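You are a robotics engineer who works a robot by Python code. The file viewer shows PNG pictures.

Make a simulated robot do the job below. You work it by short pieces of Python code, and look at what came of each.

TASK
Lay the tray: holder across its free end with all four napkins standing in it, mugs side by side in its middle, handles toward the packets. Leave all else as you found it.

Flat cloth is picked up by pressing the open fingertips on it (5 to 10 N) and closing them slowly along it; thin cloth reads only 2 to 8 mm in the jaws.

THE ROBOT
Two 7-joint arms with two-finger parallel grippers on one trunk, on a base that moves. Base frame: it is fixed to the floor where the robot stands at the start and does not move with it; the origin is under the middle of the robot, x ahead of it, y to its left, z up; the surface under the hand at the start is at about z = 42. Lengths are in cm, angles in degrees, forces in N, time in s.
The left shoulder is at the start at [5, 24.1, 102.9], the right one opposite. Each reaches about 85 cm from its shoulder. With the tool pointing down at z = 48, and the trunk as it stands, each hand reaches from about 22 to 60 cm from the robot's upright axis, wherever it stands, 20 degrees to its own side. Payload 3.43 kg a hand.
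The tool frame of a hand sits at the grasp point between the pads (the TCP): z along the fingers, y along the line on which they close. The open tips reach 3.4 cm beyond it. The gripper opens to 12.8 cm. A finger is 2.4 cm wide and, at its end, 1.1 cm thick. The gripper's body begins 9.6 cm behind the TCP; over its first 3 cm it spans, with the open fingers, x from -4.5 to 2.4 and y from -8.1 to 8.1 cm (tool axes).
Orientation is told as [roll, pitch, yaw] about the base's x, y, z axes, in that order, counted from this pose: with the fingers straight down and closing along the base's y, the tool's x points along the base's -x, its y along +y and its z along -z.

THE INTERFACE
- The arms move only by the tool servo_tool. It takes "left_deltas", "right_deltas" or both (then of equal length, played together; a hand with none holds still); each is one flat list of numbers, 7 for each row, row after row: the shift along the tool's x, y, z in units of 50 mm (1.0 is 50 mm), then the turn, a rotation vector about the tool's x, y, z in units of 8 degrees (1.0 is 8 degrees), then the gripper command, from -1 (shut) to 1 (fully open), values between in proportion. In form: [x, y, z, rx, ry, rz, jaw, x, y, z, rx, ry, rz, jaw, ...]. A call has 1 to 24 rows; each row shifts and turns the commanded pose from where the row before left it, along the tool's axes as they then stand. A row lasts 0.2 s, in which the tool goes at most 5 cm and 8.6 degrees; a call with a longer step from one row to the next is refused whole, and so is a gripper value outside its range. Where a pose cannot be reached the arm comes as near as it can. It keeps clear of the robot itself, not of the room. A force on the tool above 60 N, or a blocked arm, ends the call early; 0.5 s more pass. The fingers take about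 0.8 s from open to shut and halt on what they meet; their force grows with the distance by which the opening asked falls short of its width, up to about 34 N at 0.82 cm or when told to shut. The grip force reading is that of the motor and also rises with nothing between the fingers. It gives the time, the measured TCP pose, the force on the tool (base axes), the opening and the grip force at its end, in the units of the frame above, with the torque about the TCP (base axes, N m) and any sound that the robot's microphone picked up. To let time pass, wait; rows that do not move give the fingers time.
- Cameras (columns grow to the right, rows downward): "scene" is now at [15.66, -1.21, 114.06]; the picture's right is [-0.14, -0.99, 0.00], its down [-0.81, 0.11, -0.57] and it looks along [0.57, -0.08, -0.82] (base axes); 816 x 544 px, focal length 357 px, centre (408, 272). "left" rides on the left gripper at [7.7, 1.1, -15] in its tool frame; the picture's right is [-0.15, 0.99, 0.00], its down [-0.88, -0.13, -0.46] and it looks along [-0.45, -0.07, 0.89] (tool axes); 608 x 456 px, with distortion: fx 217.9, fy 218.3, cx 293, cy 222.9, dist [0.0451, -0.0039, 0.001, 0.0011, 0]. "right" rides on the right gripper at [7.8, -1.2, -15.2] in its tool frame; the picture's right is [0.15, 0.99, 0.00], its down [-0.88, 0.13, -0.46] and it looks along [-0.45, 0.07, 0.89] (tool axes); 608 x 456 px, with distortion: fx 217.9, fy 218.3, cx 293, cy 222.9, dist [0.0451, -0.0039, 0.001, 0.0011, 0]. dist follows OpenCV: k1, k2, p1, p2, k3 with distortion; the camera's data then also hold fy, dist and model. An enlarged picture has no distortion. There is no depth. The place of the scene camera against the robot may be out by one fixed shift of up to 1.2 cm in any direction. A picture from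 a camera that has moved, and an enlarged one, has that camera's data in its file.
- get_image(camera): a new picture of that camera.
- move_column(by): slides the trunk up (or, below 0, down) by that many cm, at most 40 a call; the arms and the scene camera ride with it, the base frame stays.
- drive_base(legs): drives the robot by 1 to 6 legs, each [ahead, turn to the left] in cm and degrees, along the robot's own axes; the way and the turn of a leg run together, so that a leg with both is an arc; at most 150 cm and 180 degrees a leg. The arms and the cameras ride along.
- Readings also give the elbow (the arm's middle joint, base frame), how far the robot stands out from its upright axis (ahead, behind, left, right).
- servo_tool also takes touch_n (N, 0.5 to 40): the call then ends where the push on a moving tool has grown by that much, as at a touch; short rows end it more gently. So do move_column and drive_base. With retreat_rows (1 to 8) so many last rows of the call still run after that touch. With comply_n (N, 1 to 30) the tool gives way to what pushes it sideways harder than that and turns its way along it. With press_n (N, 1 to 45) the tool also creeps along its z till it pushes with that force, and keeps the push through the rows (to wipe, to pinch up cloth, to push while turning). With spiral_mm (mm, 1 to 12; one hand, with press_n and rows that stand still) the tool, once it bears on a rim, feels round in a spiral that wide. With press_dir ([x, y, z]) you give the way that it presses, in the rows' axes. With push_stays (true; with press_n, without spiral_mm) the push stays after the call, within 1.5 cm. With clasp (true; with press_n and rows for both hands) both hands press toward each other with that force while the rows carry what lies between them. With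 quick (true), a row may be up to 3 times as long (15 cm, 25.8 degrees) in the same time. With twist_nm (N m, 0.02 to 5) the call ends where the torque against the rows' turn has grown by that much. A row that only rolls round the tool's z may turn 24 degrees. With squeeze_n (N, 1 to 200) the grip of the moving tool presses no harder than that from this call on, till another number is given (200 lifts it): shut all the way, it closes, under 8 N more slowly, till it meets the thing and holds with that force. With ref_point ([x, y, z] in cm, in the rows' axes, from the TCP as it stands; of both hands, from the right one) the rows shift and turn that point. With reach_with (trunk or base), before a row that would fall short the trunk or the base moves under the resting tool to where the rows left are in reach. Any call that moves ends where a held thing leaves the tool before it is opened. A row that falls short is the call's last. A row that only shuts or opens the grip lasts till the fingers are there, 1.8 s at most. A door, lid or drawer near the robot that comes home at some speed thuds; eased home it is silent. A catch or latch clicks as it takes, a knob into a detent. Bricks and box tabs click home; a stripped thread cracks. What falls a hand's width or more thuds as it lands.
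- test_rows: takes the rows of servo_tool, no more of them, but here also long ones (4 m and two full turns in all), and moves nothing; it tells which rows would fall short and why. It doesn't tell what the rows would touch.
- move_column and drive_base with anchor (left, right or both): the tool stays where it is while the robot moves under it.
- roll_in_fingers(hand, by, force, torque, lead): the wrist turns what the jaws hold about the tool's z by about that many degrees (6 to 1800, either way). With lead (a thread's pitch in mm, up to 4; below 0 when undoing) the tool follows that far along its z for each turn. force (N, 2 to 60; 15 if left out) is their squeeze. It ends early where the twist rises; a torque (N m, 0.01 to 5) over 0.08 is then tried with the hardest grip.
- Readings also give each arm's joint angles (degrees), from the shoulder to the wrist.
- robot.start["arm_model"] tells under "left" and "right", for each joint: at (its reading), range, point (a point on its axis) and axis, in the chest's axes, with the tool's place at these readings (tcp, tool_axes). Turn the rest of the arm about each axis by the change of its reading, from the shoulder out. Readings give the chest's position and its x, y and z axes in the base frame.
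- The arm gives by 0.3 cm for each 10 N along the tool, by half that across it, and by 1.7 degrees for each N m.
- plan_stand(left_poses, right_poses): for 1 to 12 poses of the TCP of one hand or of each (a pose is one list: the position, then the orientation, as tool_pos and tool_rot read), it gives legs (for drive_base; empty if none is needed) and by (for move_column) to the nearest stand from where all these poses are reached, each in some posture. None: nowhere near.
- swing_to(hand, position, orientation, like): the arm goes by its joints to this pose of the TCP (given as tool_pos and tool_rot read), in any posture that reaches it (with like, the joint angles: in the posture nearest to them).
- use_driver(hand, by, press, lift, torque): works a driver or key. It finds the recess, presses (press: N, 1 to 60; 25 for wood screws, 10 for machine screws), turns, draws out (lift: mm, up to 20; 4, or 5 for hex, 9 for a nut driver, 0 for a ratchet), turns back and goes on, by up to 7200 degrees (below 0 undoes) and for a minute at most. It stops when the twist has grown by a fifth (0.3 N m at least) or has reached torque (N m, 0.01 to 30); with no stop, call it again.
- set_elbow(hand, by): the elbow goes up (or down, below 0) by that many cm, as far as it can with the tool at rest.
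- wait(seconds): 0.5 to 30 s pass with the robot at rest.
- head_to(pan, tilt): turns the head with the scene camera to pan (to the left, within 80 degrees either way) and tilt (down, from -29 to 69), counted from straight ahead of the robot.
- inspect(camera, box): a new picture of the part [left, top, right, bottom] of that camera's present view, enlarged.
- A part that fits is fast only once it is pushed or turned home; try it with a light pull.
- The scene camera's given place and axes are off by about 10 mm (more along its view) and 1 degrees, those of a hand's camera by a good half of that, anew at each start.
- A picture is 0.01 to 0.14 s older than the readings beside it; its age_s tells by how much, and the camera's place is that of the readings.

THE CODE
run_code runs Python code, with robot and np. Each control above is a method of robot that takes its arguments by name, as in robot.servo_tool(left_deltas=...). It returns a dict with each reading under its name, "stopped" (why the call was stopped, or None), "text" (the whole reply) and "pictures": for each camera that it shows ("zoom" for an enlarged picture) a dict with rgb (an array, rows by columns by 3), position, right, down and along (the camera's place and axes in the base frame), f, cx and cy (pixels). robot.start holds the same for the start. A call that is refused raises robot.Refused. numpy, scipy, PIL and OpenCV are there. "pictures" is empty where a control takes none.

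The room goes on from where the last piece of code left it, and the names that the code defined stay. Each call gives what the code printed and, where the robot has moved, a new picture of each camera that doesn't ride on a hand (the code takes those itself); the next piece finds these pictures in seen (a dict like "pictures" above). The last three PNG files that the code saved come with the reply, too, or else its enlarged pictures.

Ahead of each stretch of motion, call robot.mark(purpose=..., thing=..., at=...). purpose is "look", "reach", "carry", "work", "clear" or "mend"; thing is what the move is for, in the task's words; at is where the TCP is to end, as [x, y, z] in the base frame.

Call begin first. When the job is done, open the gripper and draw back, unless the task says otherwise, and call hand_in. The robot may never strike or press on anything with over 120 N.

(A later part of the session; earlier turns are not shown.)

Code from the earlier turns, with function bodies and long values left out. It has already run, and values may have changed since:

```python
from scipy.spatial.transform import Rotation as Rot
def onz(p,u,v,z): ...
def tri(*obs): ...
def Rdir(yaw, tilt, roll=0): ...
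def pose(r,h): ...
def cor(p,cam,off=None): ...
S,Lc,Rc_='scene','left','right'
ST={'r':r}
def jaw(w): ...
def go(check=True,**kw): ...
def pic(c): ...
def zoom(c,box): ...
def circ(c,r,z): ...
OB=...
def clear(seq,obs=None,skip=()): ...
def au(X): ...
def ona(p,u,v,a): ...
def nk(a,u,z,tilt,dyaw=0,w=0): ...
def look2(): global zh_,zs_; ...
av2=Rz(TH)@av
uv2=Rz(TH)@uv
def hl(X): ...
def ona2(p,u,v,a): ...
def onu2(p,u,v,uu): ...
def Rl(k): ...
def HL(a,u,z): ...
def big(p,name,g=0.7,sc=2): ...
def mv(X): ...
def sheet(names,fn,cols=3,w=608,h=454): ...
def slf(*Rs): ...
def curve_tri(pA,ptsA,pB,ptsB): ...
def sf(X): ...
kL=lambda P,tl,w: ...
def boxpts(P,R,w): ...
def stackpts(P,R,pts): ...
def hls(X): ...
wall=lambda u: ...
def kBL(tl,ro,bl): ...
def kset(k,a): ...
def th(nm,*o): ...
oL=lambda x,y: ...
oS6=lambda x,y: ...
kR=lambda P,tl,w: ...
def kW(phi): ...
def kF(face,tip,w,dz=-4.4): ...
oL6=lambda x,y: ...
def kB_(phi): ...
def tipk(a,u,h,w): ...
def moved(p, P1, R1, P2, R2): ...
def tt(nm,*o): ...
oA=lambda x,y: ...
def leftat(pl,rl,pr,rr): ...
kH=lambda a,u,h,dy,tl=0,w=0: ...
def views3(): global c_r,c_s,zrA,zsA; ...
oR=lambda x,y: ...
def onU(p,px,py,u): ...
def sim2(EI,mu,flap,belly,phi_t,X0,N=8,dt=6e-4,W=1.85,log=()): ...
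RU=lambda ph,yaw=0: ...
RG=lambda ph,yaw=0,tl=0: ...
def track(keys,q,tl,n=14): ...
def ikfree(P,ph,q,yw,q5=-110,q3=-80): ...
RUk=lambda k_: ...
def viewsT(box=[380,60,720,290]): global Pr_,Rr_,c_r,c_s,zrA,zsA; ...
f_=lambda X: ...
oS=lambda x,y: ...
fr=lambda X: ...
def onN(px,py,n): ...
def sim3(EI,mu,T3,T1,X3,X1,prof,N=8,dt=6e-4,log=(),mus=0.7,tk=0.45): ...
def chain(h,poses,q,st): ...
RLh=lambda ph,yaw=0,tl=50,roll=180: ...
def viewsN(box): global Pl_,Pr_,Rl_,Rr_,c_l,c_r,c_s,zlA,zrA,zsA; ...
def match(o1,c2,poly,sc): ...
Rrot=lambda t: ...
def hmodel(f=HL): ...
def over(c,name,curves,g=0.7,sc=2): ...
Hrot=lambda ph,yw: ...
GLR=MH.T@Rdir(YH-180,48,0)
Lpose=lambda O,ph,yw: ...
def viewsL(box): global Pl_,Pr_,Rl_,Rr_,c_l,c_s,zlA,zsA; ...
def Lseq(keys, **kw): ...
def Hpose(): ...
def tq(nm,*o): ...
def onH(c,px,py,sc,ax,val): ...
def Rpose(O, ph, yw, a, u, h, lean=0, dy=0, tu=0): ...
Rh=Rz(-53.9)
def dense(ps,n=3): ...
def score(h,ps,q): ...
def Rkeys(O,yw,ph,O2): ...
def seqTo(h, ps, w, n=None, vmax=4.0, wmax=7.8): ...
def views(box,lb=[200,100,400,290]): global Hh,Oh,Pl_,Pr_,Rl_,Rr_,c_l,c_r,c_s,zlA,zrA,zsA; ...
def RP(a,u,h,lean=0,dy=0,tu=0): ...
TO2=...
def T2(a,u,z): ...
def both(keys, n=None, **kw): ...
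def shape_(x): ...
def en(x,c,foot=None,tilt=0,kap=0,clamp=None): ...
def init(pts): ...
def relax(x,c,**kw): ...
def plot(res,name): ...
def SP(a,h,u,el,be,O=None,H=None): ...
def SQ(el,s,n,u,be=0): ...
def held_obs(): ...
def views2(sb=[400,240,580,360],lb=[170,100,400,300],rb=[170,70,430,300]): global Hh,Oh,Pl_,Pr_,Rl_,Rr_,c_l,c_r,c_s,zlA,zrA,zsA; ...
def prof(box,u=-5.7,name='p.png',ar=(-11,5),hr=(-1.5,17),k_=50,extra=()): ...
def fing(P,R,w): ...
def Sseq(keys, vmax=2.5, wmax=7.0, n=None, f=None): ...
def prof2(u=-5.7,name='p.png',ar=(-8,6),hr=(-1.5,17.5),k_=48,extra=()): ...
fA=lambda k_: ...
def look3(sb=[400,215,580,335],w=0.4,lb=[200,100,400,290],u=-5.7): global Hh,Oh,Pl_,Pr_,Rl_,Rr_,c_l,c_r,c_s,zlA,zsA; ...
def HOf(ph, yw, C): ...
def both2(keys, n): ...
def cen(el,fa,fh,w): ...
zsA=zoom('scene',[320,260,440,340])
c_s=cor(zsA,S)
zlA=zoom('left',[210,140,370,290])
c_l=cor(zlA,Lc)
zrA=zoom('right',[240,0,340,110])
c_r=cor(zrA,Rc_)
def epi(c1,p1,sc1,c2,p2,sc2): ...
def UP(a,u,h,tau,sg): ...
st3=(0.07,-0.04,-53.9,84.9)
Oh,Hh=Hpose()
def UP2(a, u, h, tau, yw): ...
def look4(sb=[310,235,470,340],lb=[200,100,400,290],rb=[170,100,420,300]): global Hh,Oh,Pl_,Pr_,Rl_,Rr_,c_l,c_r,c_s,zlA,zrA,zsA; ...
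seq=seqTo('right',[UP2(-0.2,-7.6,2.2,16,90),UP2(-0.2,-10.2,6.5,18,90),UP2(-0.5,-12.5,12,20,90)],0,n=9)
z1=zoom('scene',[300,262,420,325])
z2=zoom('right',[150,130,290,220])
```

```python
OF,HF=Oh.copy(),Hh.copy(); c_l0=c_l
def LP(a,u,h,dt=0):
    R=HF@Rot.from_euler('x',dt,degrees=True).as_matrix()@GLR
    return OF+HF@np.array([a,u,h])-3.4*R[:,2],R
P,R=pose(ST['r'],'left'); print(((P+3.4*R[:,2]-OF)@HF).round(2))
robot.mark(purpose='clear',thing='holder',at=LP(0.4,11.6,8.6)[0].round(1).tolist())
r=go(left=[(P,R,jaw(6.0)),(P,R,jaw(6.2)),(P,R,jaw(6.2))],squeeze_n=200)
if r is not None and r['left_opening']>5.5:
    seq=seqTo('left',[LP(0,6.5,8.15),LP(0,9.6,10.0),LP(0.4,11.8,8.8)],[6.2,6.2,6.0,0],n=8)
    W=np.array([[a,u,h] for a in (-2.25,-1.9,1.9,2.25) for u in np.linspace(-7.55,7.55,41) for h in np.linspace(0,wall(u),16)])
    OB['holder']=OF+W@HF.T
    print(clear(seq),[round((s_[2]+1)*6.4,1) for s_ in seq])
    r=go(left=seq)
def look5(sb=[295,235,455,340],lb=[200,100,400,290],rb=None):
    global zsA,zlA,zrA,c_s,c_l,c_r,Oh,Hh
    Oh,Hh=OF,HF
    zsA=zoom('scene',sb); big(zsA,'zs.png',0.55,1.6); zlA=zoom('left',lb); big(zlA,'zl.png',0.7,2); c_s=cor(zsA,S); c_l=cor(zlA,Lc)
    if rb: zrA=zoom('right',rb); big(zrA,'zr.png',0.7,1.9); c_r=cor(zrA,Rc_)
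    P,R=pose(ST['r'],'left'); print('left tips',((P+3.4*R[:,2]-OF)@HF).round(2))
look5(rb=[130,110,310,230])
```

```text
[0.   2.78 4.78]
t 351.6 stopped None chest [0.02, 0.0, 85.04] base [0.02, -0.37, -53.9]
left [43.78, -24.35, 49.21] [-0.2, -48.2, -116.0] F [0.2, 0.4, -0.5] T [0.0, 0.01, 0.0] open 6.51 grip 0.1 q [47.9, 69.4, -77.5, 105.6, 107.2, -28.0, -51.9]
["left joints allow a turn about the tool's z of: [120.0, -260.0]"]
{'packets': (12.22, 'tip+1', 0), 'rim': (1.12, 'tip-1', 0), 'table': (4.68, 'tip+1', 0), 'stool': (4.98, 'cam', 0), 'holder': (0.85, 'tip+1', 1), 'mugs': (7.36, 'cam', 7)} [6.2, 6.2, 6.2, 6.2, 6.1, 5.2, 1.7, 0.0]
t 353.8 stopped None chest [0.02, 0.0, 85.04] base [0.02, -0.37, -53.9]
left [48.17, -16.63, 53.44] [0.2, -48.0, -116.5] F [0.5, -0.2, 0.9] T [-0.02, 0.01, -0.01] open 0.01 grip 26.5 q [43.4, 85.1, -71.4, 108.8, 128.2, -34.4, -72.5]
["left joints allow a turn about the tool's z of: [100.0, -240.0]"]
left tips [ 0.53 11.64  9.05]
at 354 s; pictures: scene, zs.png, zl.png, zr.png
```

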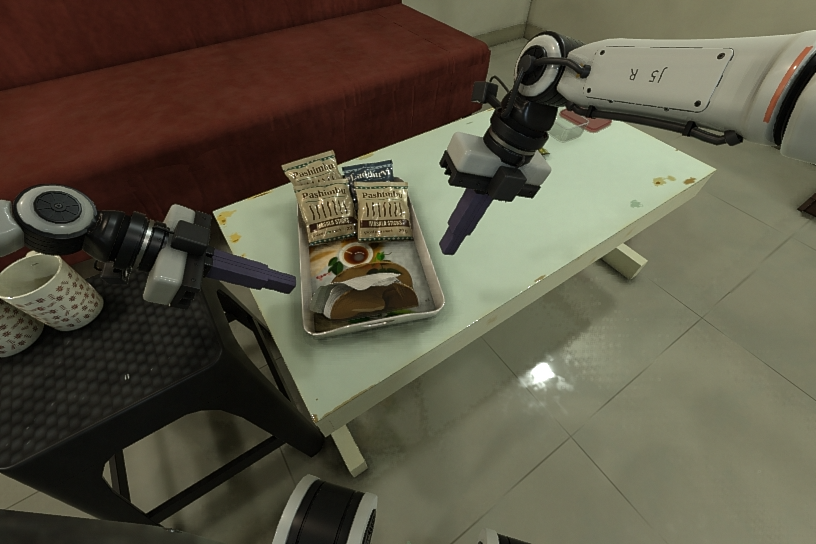

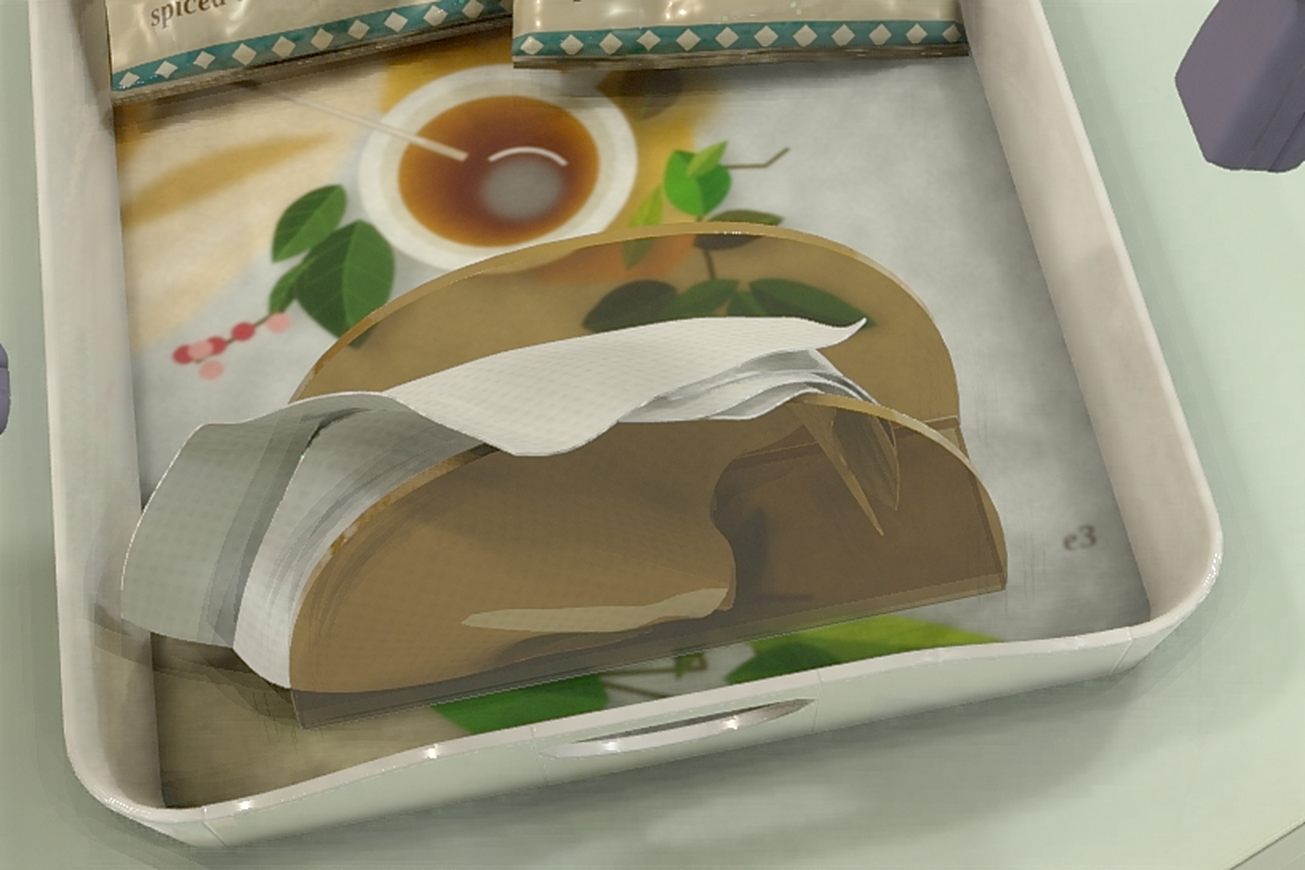

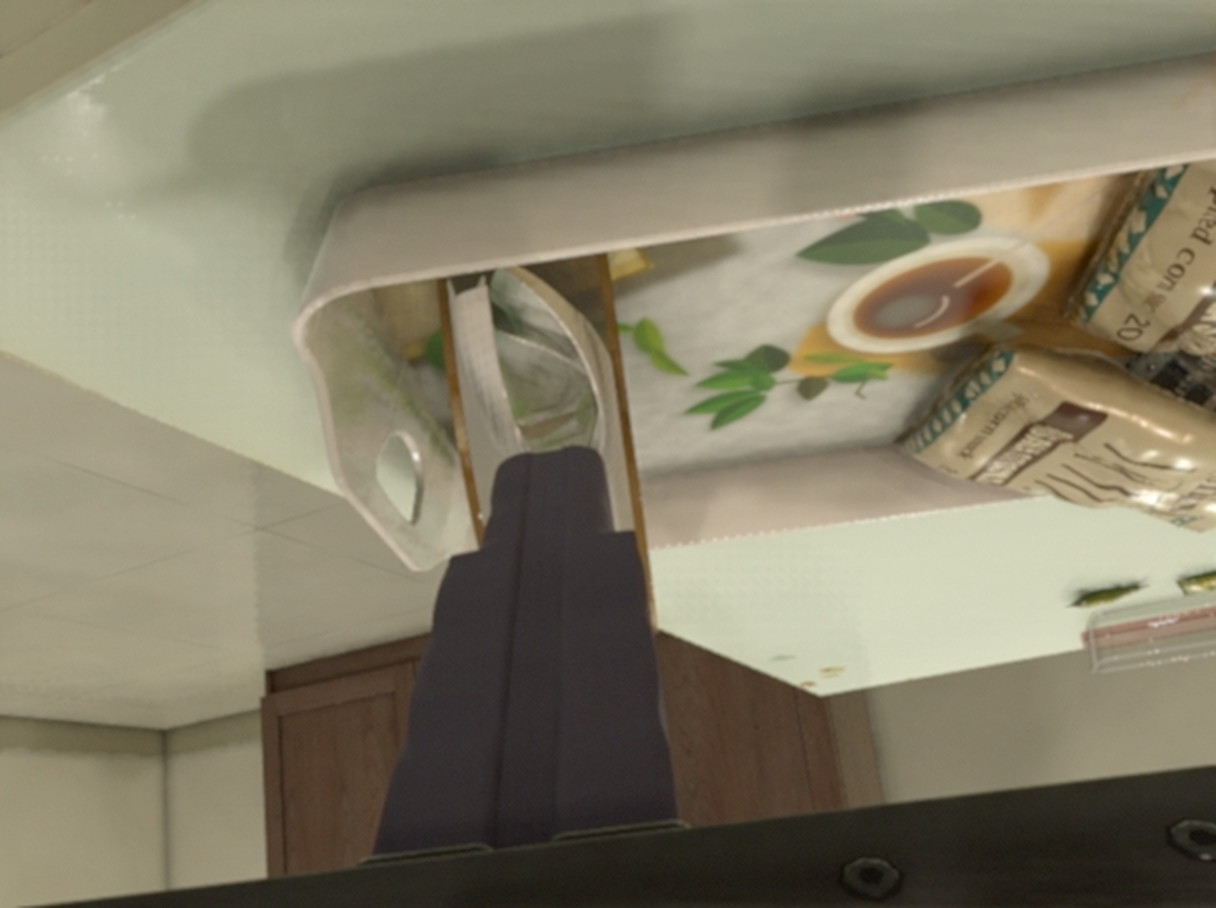

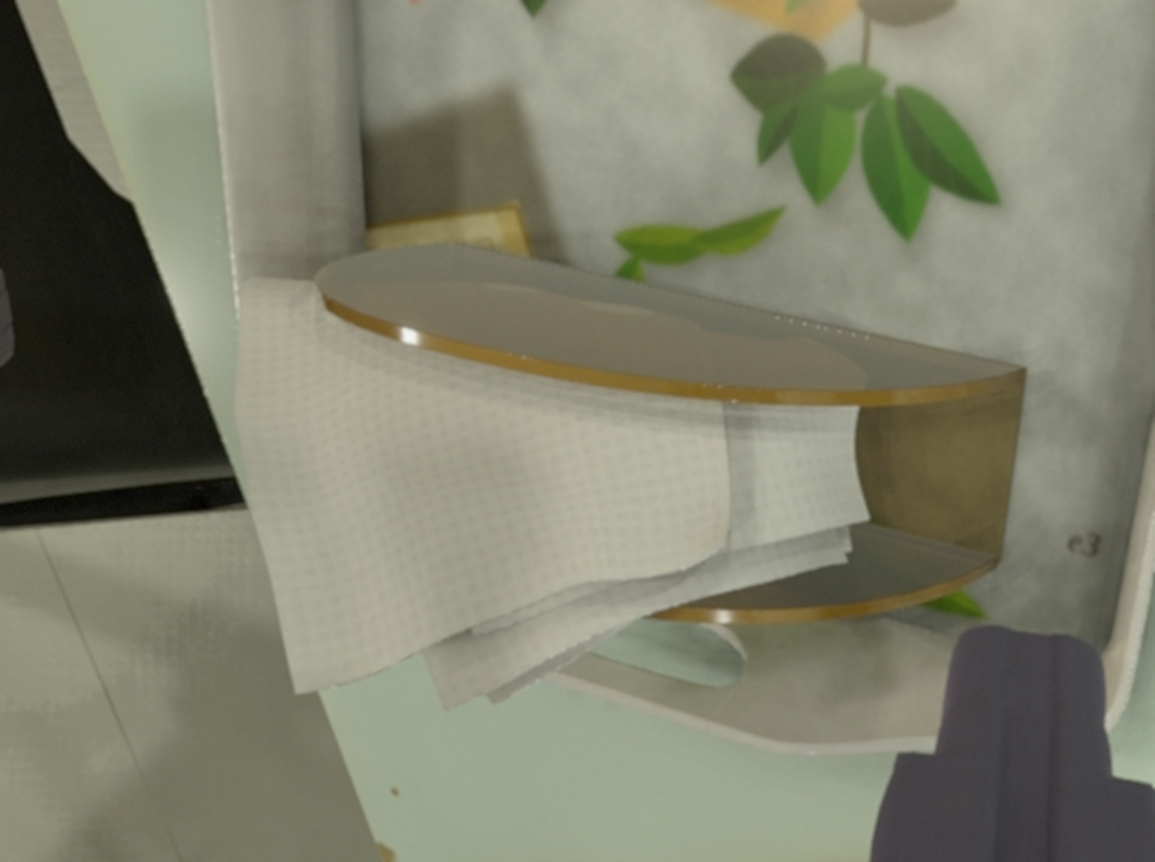

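```python
cv_=np.array([(462,166),(500,186),(540,213),(575,250),(600,290),(617,335),(625,380),(626,430),(622,480)],float)
cv2_=np.array([cv_[i]+(cv_[i+1]-cv_[i])*t for i in range(len(cv_)-1) for t in np.linspace(0,1,12)])
for s_ in ((122,620),(122,570),(135,515),(165,470),(200,427),(235,422),(290,403)):
    res=[epi(c_s,s_,1.6,c_l0,p,2) for p in cv2_]; i=int(np.argmin([x[1][0] for x in res])); print(s_,res[i],cv2_[i].round())
print('rim',onH(c_s,57,600,1.6,2,3.2),onH(c_s,150,640,1.6,2,0))
```

```text
(122, 620) (array([-1.000e-02,  1.094e+01,  2.540e+00]), [0.02, 0.02]) [462. 166.]
(122, 570) (array([ 0.79, 10.76,  3.15]), [0.01, 0.01]) [525. 203.]
(135, 515) (array([ 1.49, 10.28,  3.99]), [0.01, 0.01]) [586. 268.]
(165, 470) (array([1.79, 9.46, 4.89]), [0.0, 0.0]) [620. 351.]
(200, 427) (array([1.6 , 8.49, 6.32]), [0.0, 0.0]) [623. 471.]
(235, 422) (array([1.59, 7.82, 6.23]), [0.03, 0.03]) [622. 480.]
(290, 403) (array([1.74, 6.76, 5.98]), [0.25, 0.25]) [622. 480.]
rim [ 0.32 12.09  3.2 ] [ 1.08 10.84  0.  ]
at 354 s; pictures: none, as the robot has not moved
```

```python
s1=seqTo('left',[LP(0.55,11.7,6.0),LP(0.55,10.3,4.45),LP(0.55,7.6,3.75)],0,n=8)
print(clear(s1))
robot.mark(purpose='mend',thing='napkins',at=s1[-1][0].round(1).tolist())
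r=go(left=s1,touch_n=4)
look5(rb=[130,110,310,230])
```

```text
{'packets': (14.47, 'fing+1', 7), 'rim': (0.6, 'tip+1', 4), 'table': (2.99, 'tip+1', 7), 'stool': (3.17, 'cam', 7), 'holder': (0.25, 'tip+1', 7), 'mugs': (7.19, 'cam', 1)}
t 357.4 stopped None chest [0.02, 0.0, 85.04] base [0.02, -0.37, -53.9]
left [46.14, -20.22, 48.01] [-0.8, -48.6, -115.4] F [0.2, -0.2, -0.4] T [-0.02, 0.01, -0.01] open 0.01 grip 26.4 q [41.5, 74.7, -74.2, 103.4, 121.7, -28.9, -69.2]
["left joints allow a turn about the tool's z of: [110.0, -270.0]"]
left tips [0.29 7.52 3.63]
at 358 s; pictures: scene, zs.png, zl.png, zr.png
```

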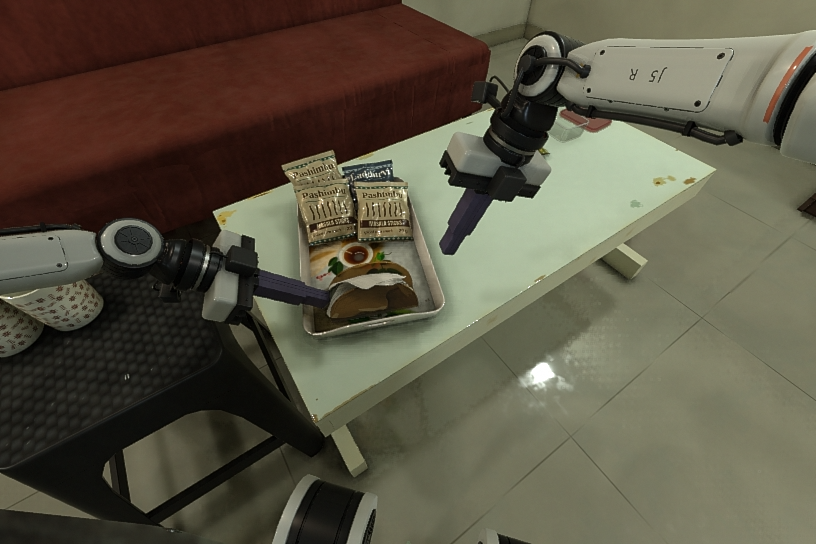

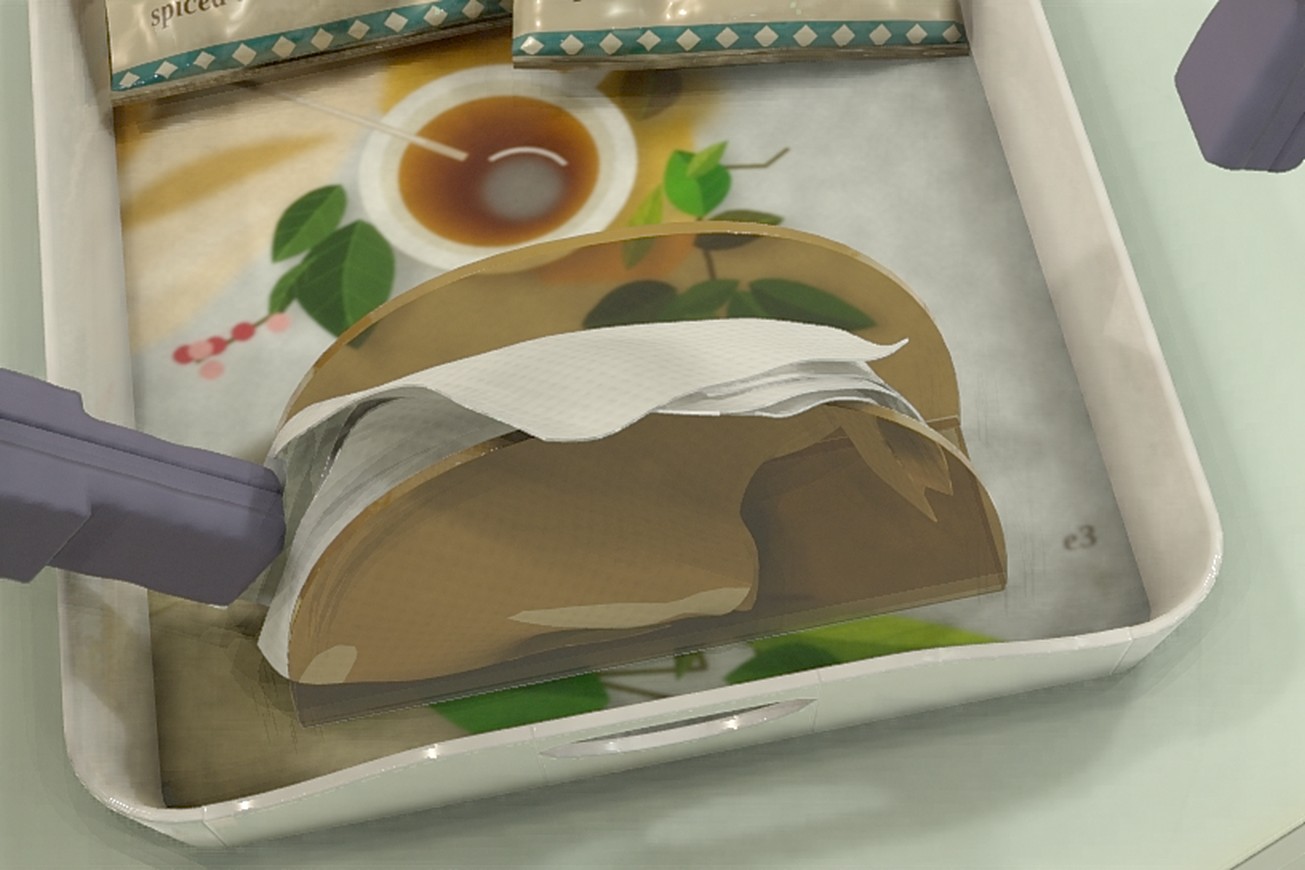

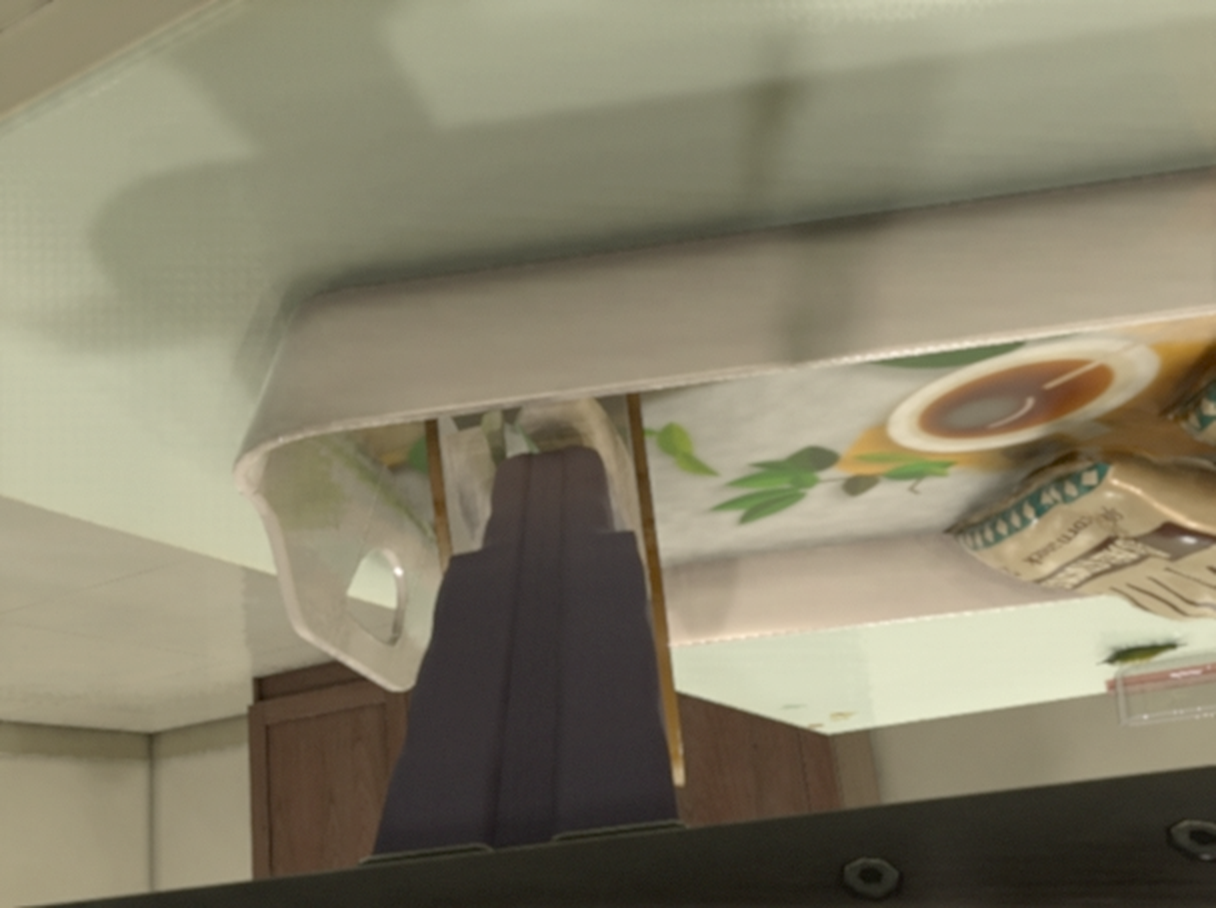

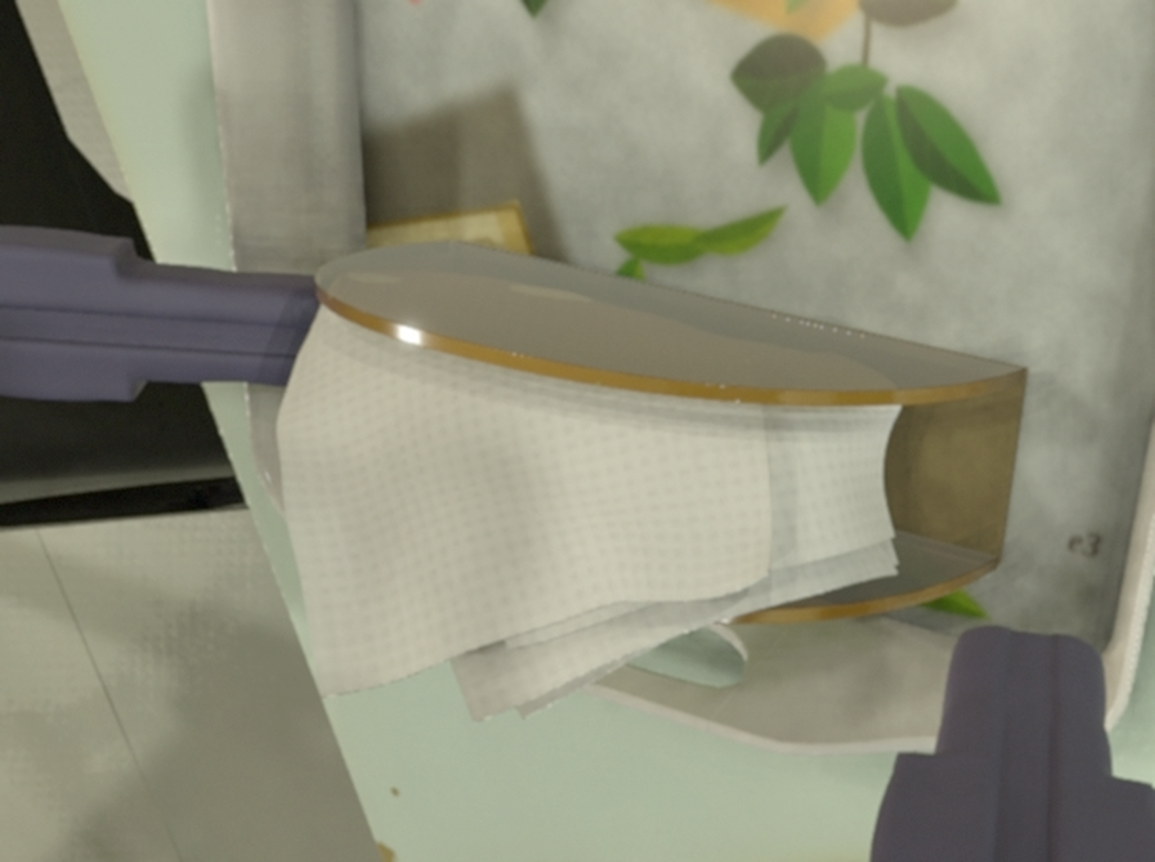

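```python
Pm_=np.array([55.5,-9.5,66.0]); Rm_=Rdir(-95,22,0)
sl=seqTo('left',[LP(0.3,11.6,7.3),LP(0.8,15.5,13.5,-8),(Pm_,Rm_)],[0,0,3,9],n=12)
Pp=Rh@np.array([37,-24,66.]); Rp=UP2(0,0,0,25,60)[1]
sr=seqTo('right',[(Pp,Rp)],[0,10],n=12)
print(clear(sl),clear(sr)); chain('right',[(Pp,Rp)],ST['r']['right_joint angles'],st3); chain('left',[s_[:2] for s_ in sl[3::4]],ST['r']['left_joint angles'],st3)
robot.mark(purpose='clear',thing='holder',at=Pm_.tolist())
r=go(left=sl,right=sr)
zsA=zoom('scene',[295,235,455,340]); big(zsA,'zs.png',0.55,1.6); c_s=cor(zsA,S)
big(pic('left'),'zl.png',0.7,2)
```

```text
{'packets': (15.17, 'fing+1', 0), 'rim': (1.67, 'tip+1', 0), 'table': (3.9, 'tip+1', 0), 'stool': (4.03, 'cam', 0), 'holder': (1.39, 'tip+1', 0), 'mugs': (4.35, 'cam', 3)} {'packets': (17.98, 'tip+1', 0), 'rim': (8.98, 'tip+1', 0), 'table': (11.95, 'tip+1', 0), 'stool': (36.63, 'tip-1', 0), 'holder': (8.54, 'tip-1', 0), 'mugs': (55.4, 'tip-1', 0)}
    [2.0, -44.0, 66.0] [120.0, 65.0, -121.0, 111.0, -55.0, 77.0, 40.0] 0.0 [-31.0, -45.0, 91.0]
    [50.0, -14.0, 56.0] [45.0, 92.0, -75.0, 107.0, 152.0, -38.0, -95.0] 0.0 [48.0, 28.0, 85.0]
    [54.0, -10.0, 64.0] [42.0, 104.0, -55.0, 114.0, 129.0, -47.0, -54.0] 0.0 [45.0, 31.0, 90.0]
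    [56.0, -10.0, 66.0] [47.0, 94.0, -43.0, 116.0, 101.0, -71.0, -19.0] 0.0 [48.0, 28.0, 87.0]
t 361.5 stopped None chest [-0.04, 0.02, 84.75] base [0.02, -0.37, -53.9]
left [55.72, -9.31, 66.02] [0.5, -21.7, -95.3] F [0.5, 0.0, 0.8] T [-0.01, 0.05, 0.0] open 9.06 grip 0.1 q [35.3, 95.2, -32.1, 116.2, 101.7, -70.3, -19.1]
right [2.45, -43.9, 66.16] [-21.5, -12.3, 126.2] F [-0.4, 0.6, 0.0] T [0.05, -0.02, -0.03] open 10.05 grip 0.1 q [122.3, 63.7, -124.1, 111.5, -54.2, 75.8, 40.0]
["left joints allow a turn about the tool's z of: [150.0, -190.0]", "right joints allow a turn about the tool's z of: [140.0, -220.0]"]
at 362 s; pictures: scene, zs.png, zl.png
```

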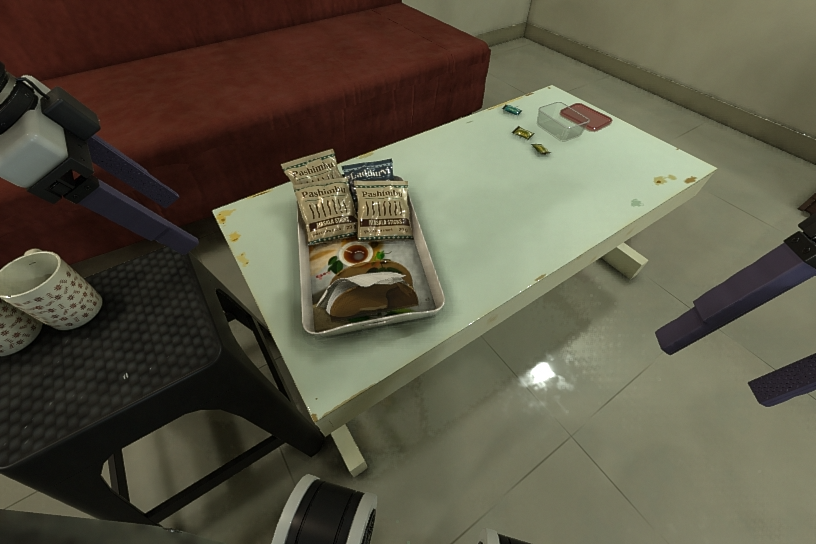

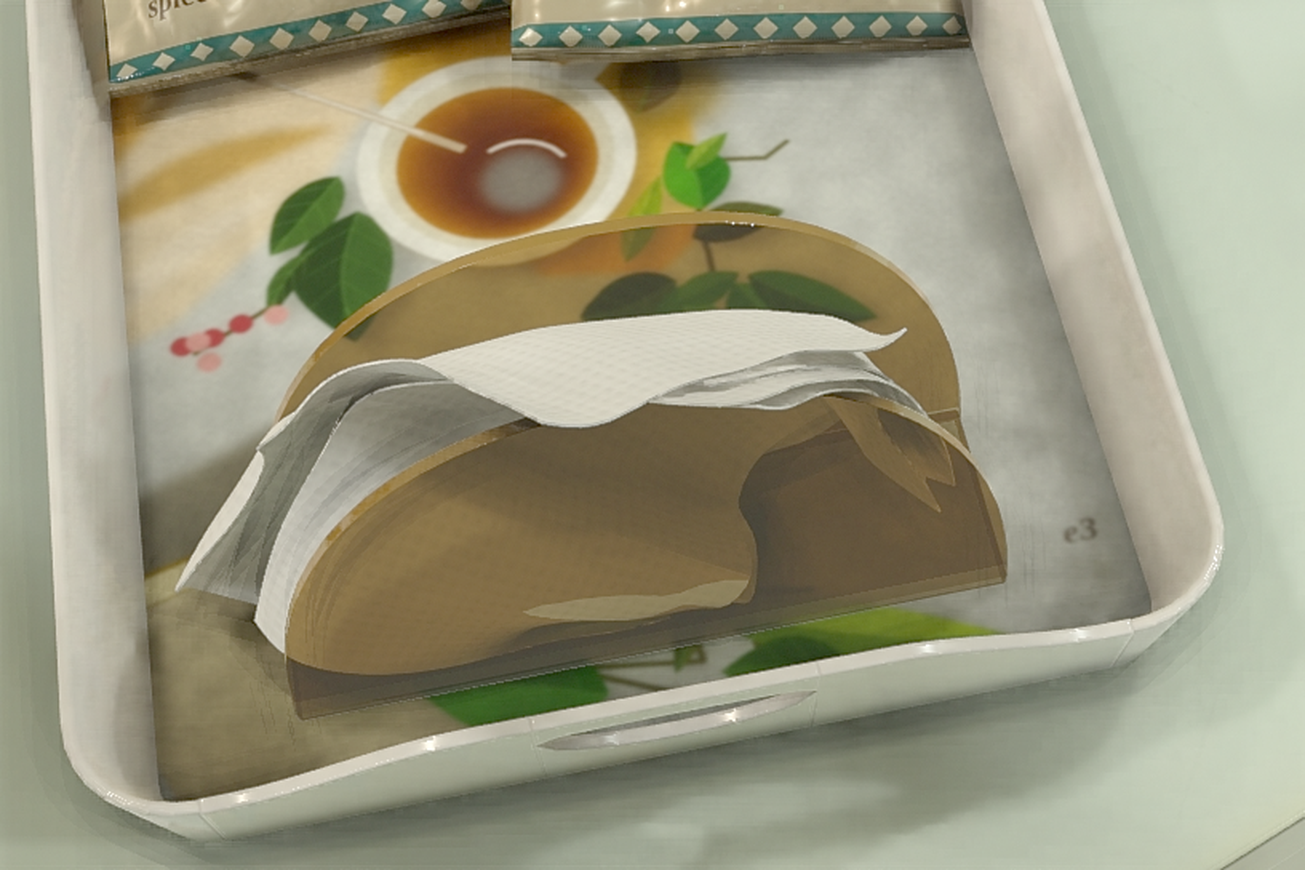

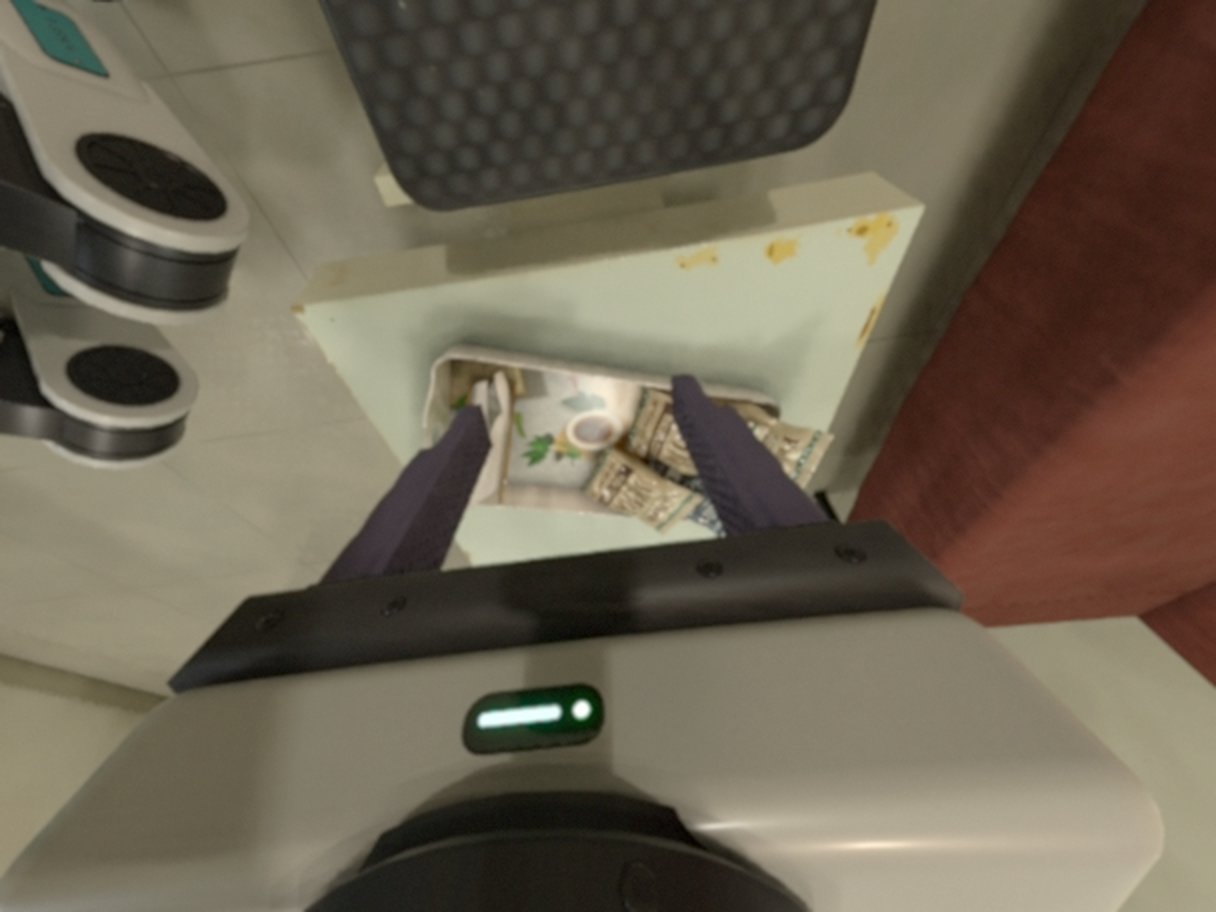

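```python
zP=zoom('scene',[290,165,440,265]); cP=cor(zP,S); big(zP,'a1.png',0.6,1.6)
zQ=zoom('left',[270,170,390,270]); cQ=cor(zQ,Lc); big(zQ,'a2.png',0.7,2)
def t2c(X): d=np.array(X)-TO2; return np.array([d@av2,d@uv2,d[2]]).round(2)
for p in ((108,96),(505,8),(511,58),(968,45)): print(p,t2c(onz(c_s,p[0]/1.6,p[1]/1.6,42.3)))
print('holder',t2c(OF),t2c(onz(c_s,303/1.6,720/1.6,42.1)),t2c(onz(c_s,1006/1.6,582/1.6,42.1)))
print('floor',[t2c(onz(c_s,p[0]/1.6,p[1]/1.6,42.1)).tolist() for p in ((112,130),(158,780),(975,60),(1150,600))])
robot.mark(purpose='look',thing='mugs',at=pose(ST['r'],'left')[0].round(1).tolist())
r=robot.head_to(pan=42,tilt=45); ST['r']=r
pS=pic('scene')
```

```text
(108, 96) [67.56  9.95 42.3 ]
(505, 8) [6.836e+01 3.000e-02 4.230e+01]
(511, 58) [66.62  0.12 42.3 ]
(968, 45) [ 64.51 -11.05  42.3 ]
holder [50.83 -0.82 42.16] [48.97  6.98 42.1 ] [49.01 -8.18 42.1 ]
floor [[66.59, 9.95, 42.1], [48.22, 10.03, 42.1], [64.16, -11.15, 42.1], [47.87, -11.1, 42.1]]
at 363 s; pictures: scene, a1.png, a2.png
```

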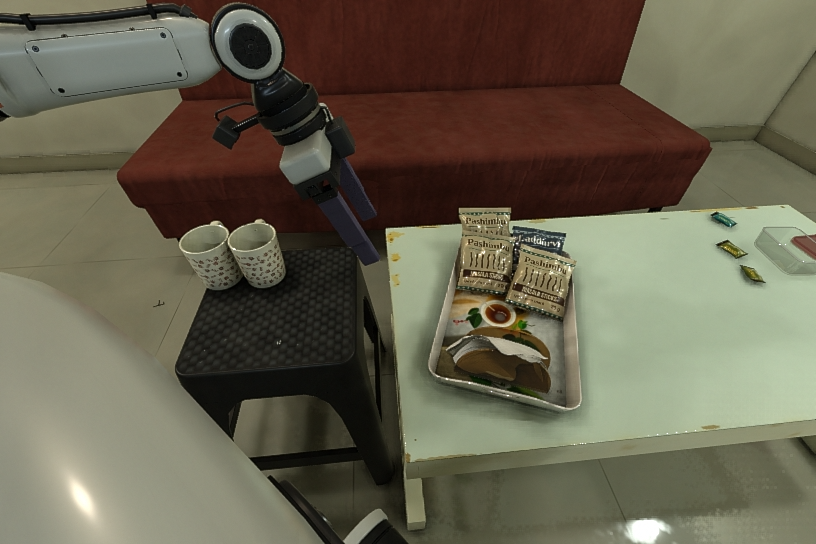

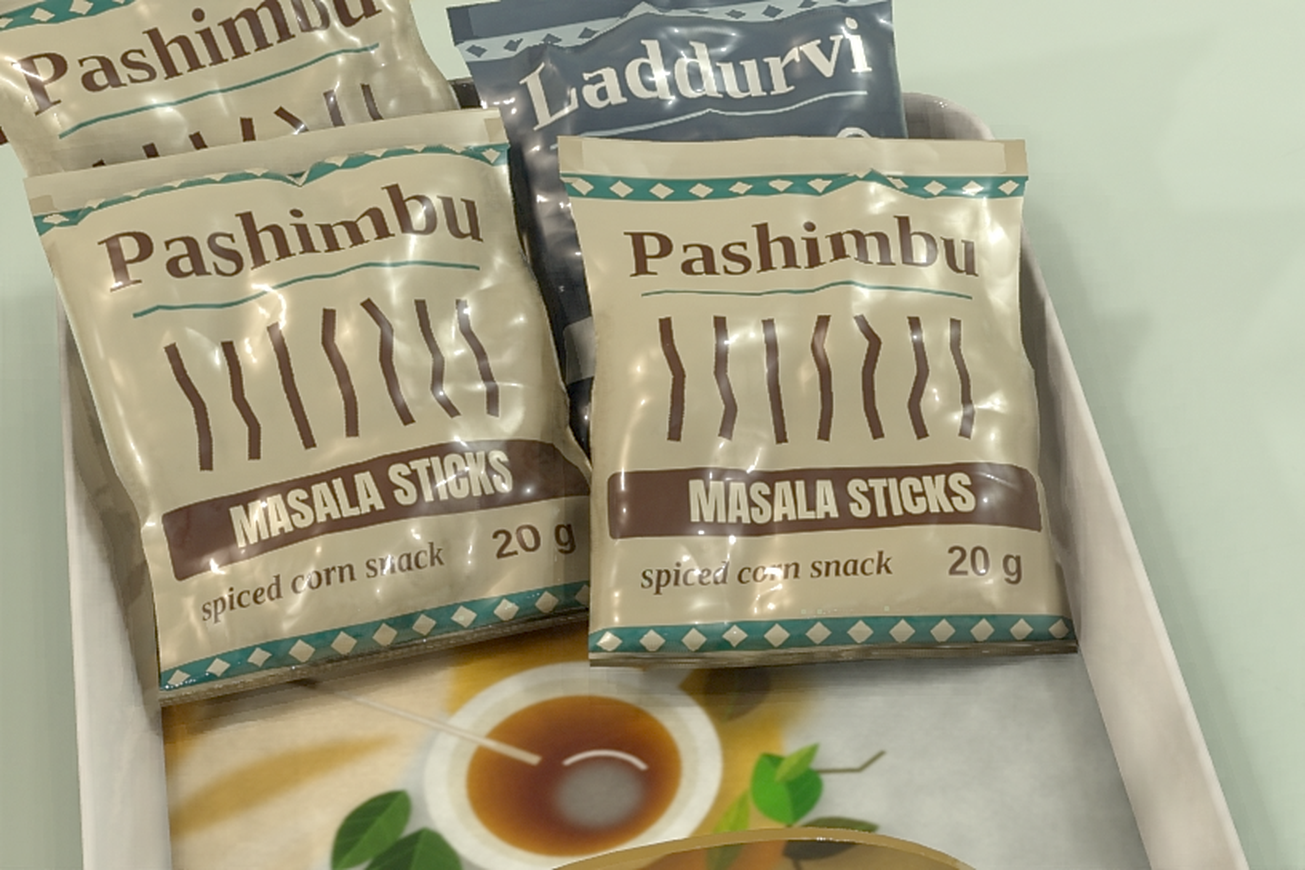

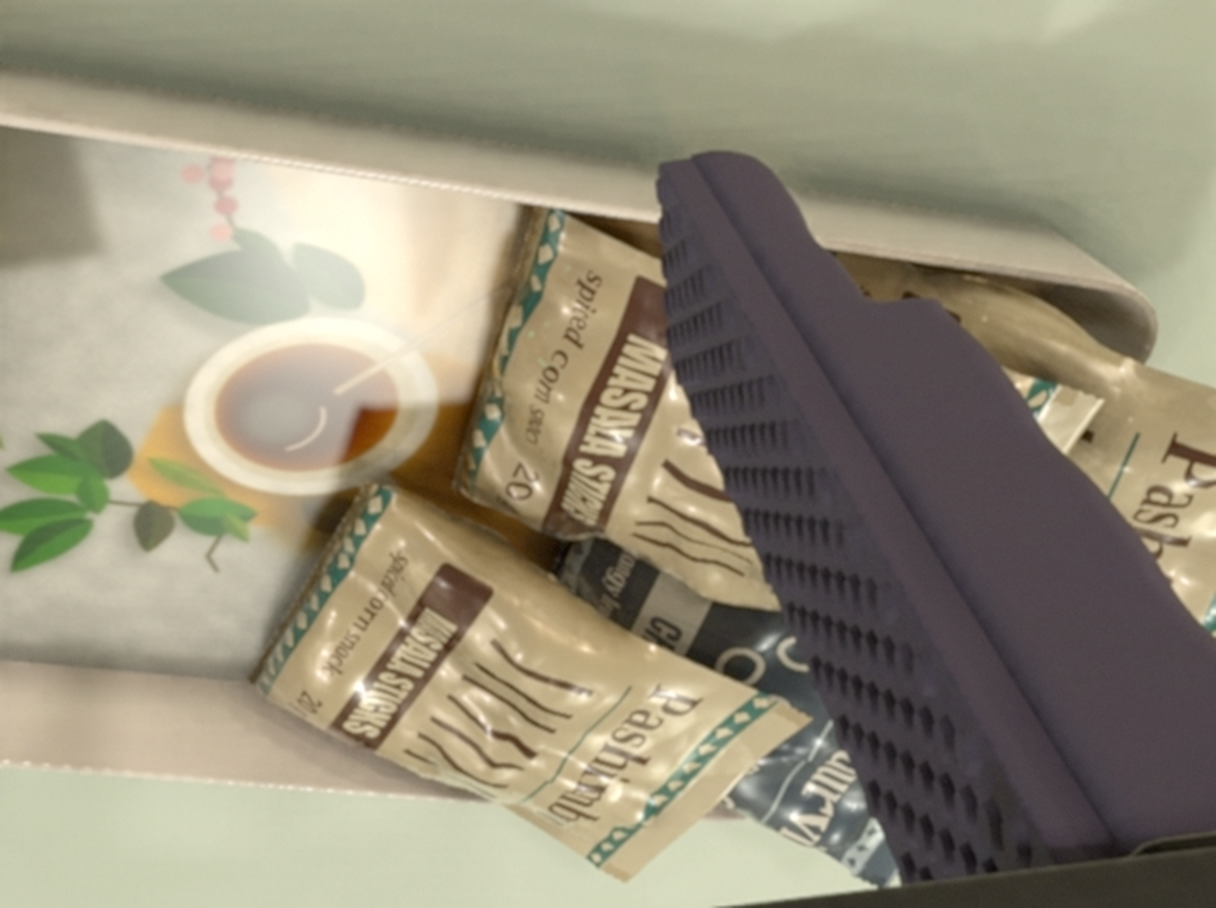

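```python
for nm,s_,l_ in (('R band l',(593,638),(382,492)),('R band r',(1074,628),(262,688)),('R spiced',(641,578),(402,552)),('R snack',(891,565),(328,672)),('R M bot',(692,521),(428,607)),('R M top',(690,481),(458,622)),('R S',(973,490),(355,733)),('R top l',(560,137),(811,716)),('R top r',(1025,140),(626,882)),
                 ('L band',(163,682),(555,213)),('L spiced',(202,612),(597,273)),('L snack',(443,552),(537,447)),('L M top',(232,505),(665,340)),('L S',(510,470),(590,520))):
    X,e=tri((cP,s_[0]/1.6,s_[1]/1.6),(cQ,l_[0]/2,l_[1]/2)); print(nm,t2c(X),e)
zM=zoom('scene',[170,208,300,298]); cM=cor(zM,S); 
over(cM,'a1.png',[circ((68.85,9.9),4.2,55.6),circ((70.05,18.3),4.2,55.6),circ((68.85,9.9),3.7,45.6),circ((70.05,18.3),3.7,45.6)],0.7,1.6)
zT=zoom('scene',[410,270,600,420]); cT=cor(zT,S)
over(cT,'a2.png',hmodel(lambda a,u,z:OF+HF@np.array([a,u,z]))+[np.array([T2(46.9,-11.6,42.1),T2(78.7,-11.6,42.1),T2(78.7,9.36,42.1),T2(46.9,9.36,42.1),T2(46.9,-11.6,42.1)])],0.6,1.6)
```

```text
R band l [ 6.517e+01 -1.000e-02  4.453e+01] [0.06, 0.06]
R band r [ 64.59 -11.    42.93] [0.04, 0.04]
R spiced [65.98 -1.31 45.37] [0.05, 0.05]
R snack [65.39 -6.92 45.18] [0.01, 0.01]
R M bot [67.   -2.68 45.95] [0.01, 0.01]
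R M top [67.86 -2.81 46.31] [0.03, 0.03]
R S [66.76 -9.11 45.69] [0.05, 0.05]
R top l [76.67 -1.4  49.49] [0.03, 0.03]
R top r [ 76.01 -12.46  48.  ] [0.03, 0.03]
L band [66.62  9.53 44.02] [0.05, 0.05]
L spiced [67.94  8.45 44.66] [0.03, 0.03]
L snack [68.29  2.92 45.02] [0.05, 0.05]
L M top [69.91  7.46 45.71] [0.12, 0.12]
L S [70.23  1.07 45.52] [0.14, 0.14]
at 363 s; pictures: a1.png, a2.png
```

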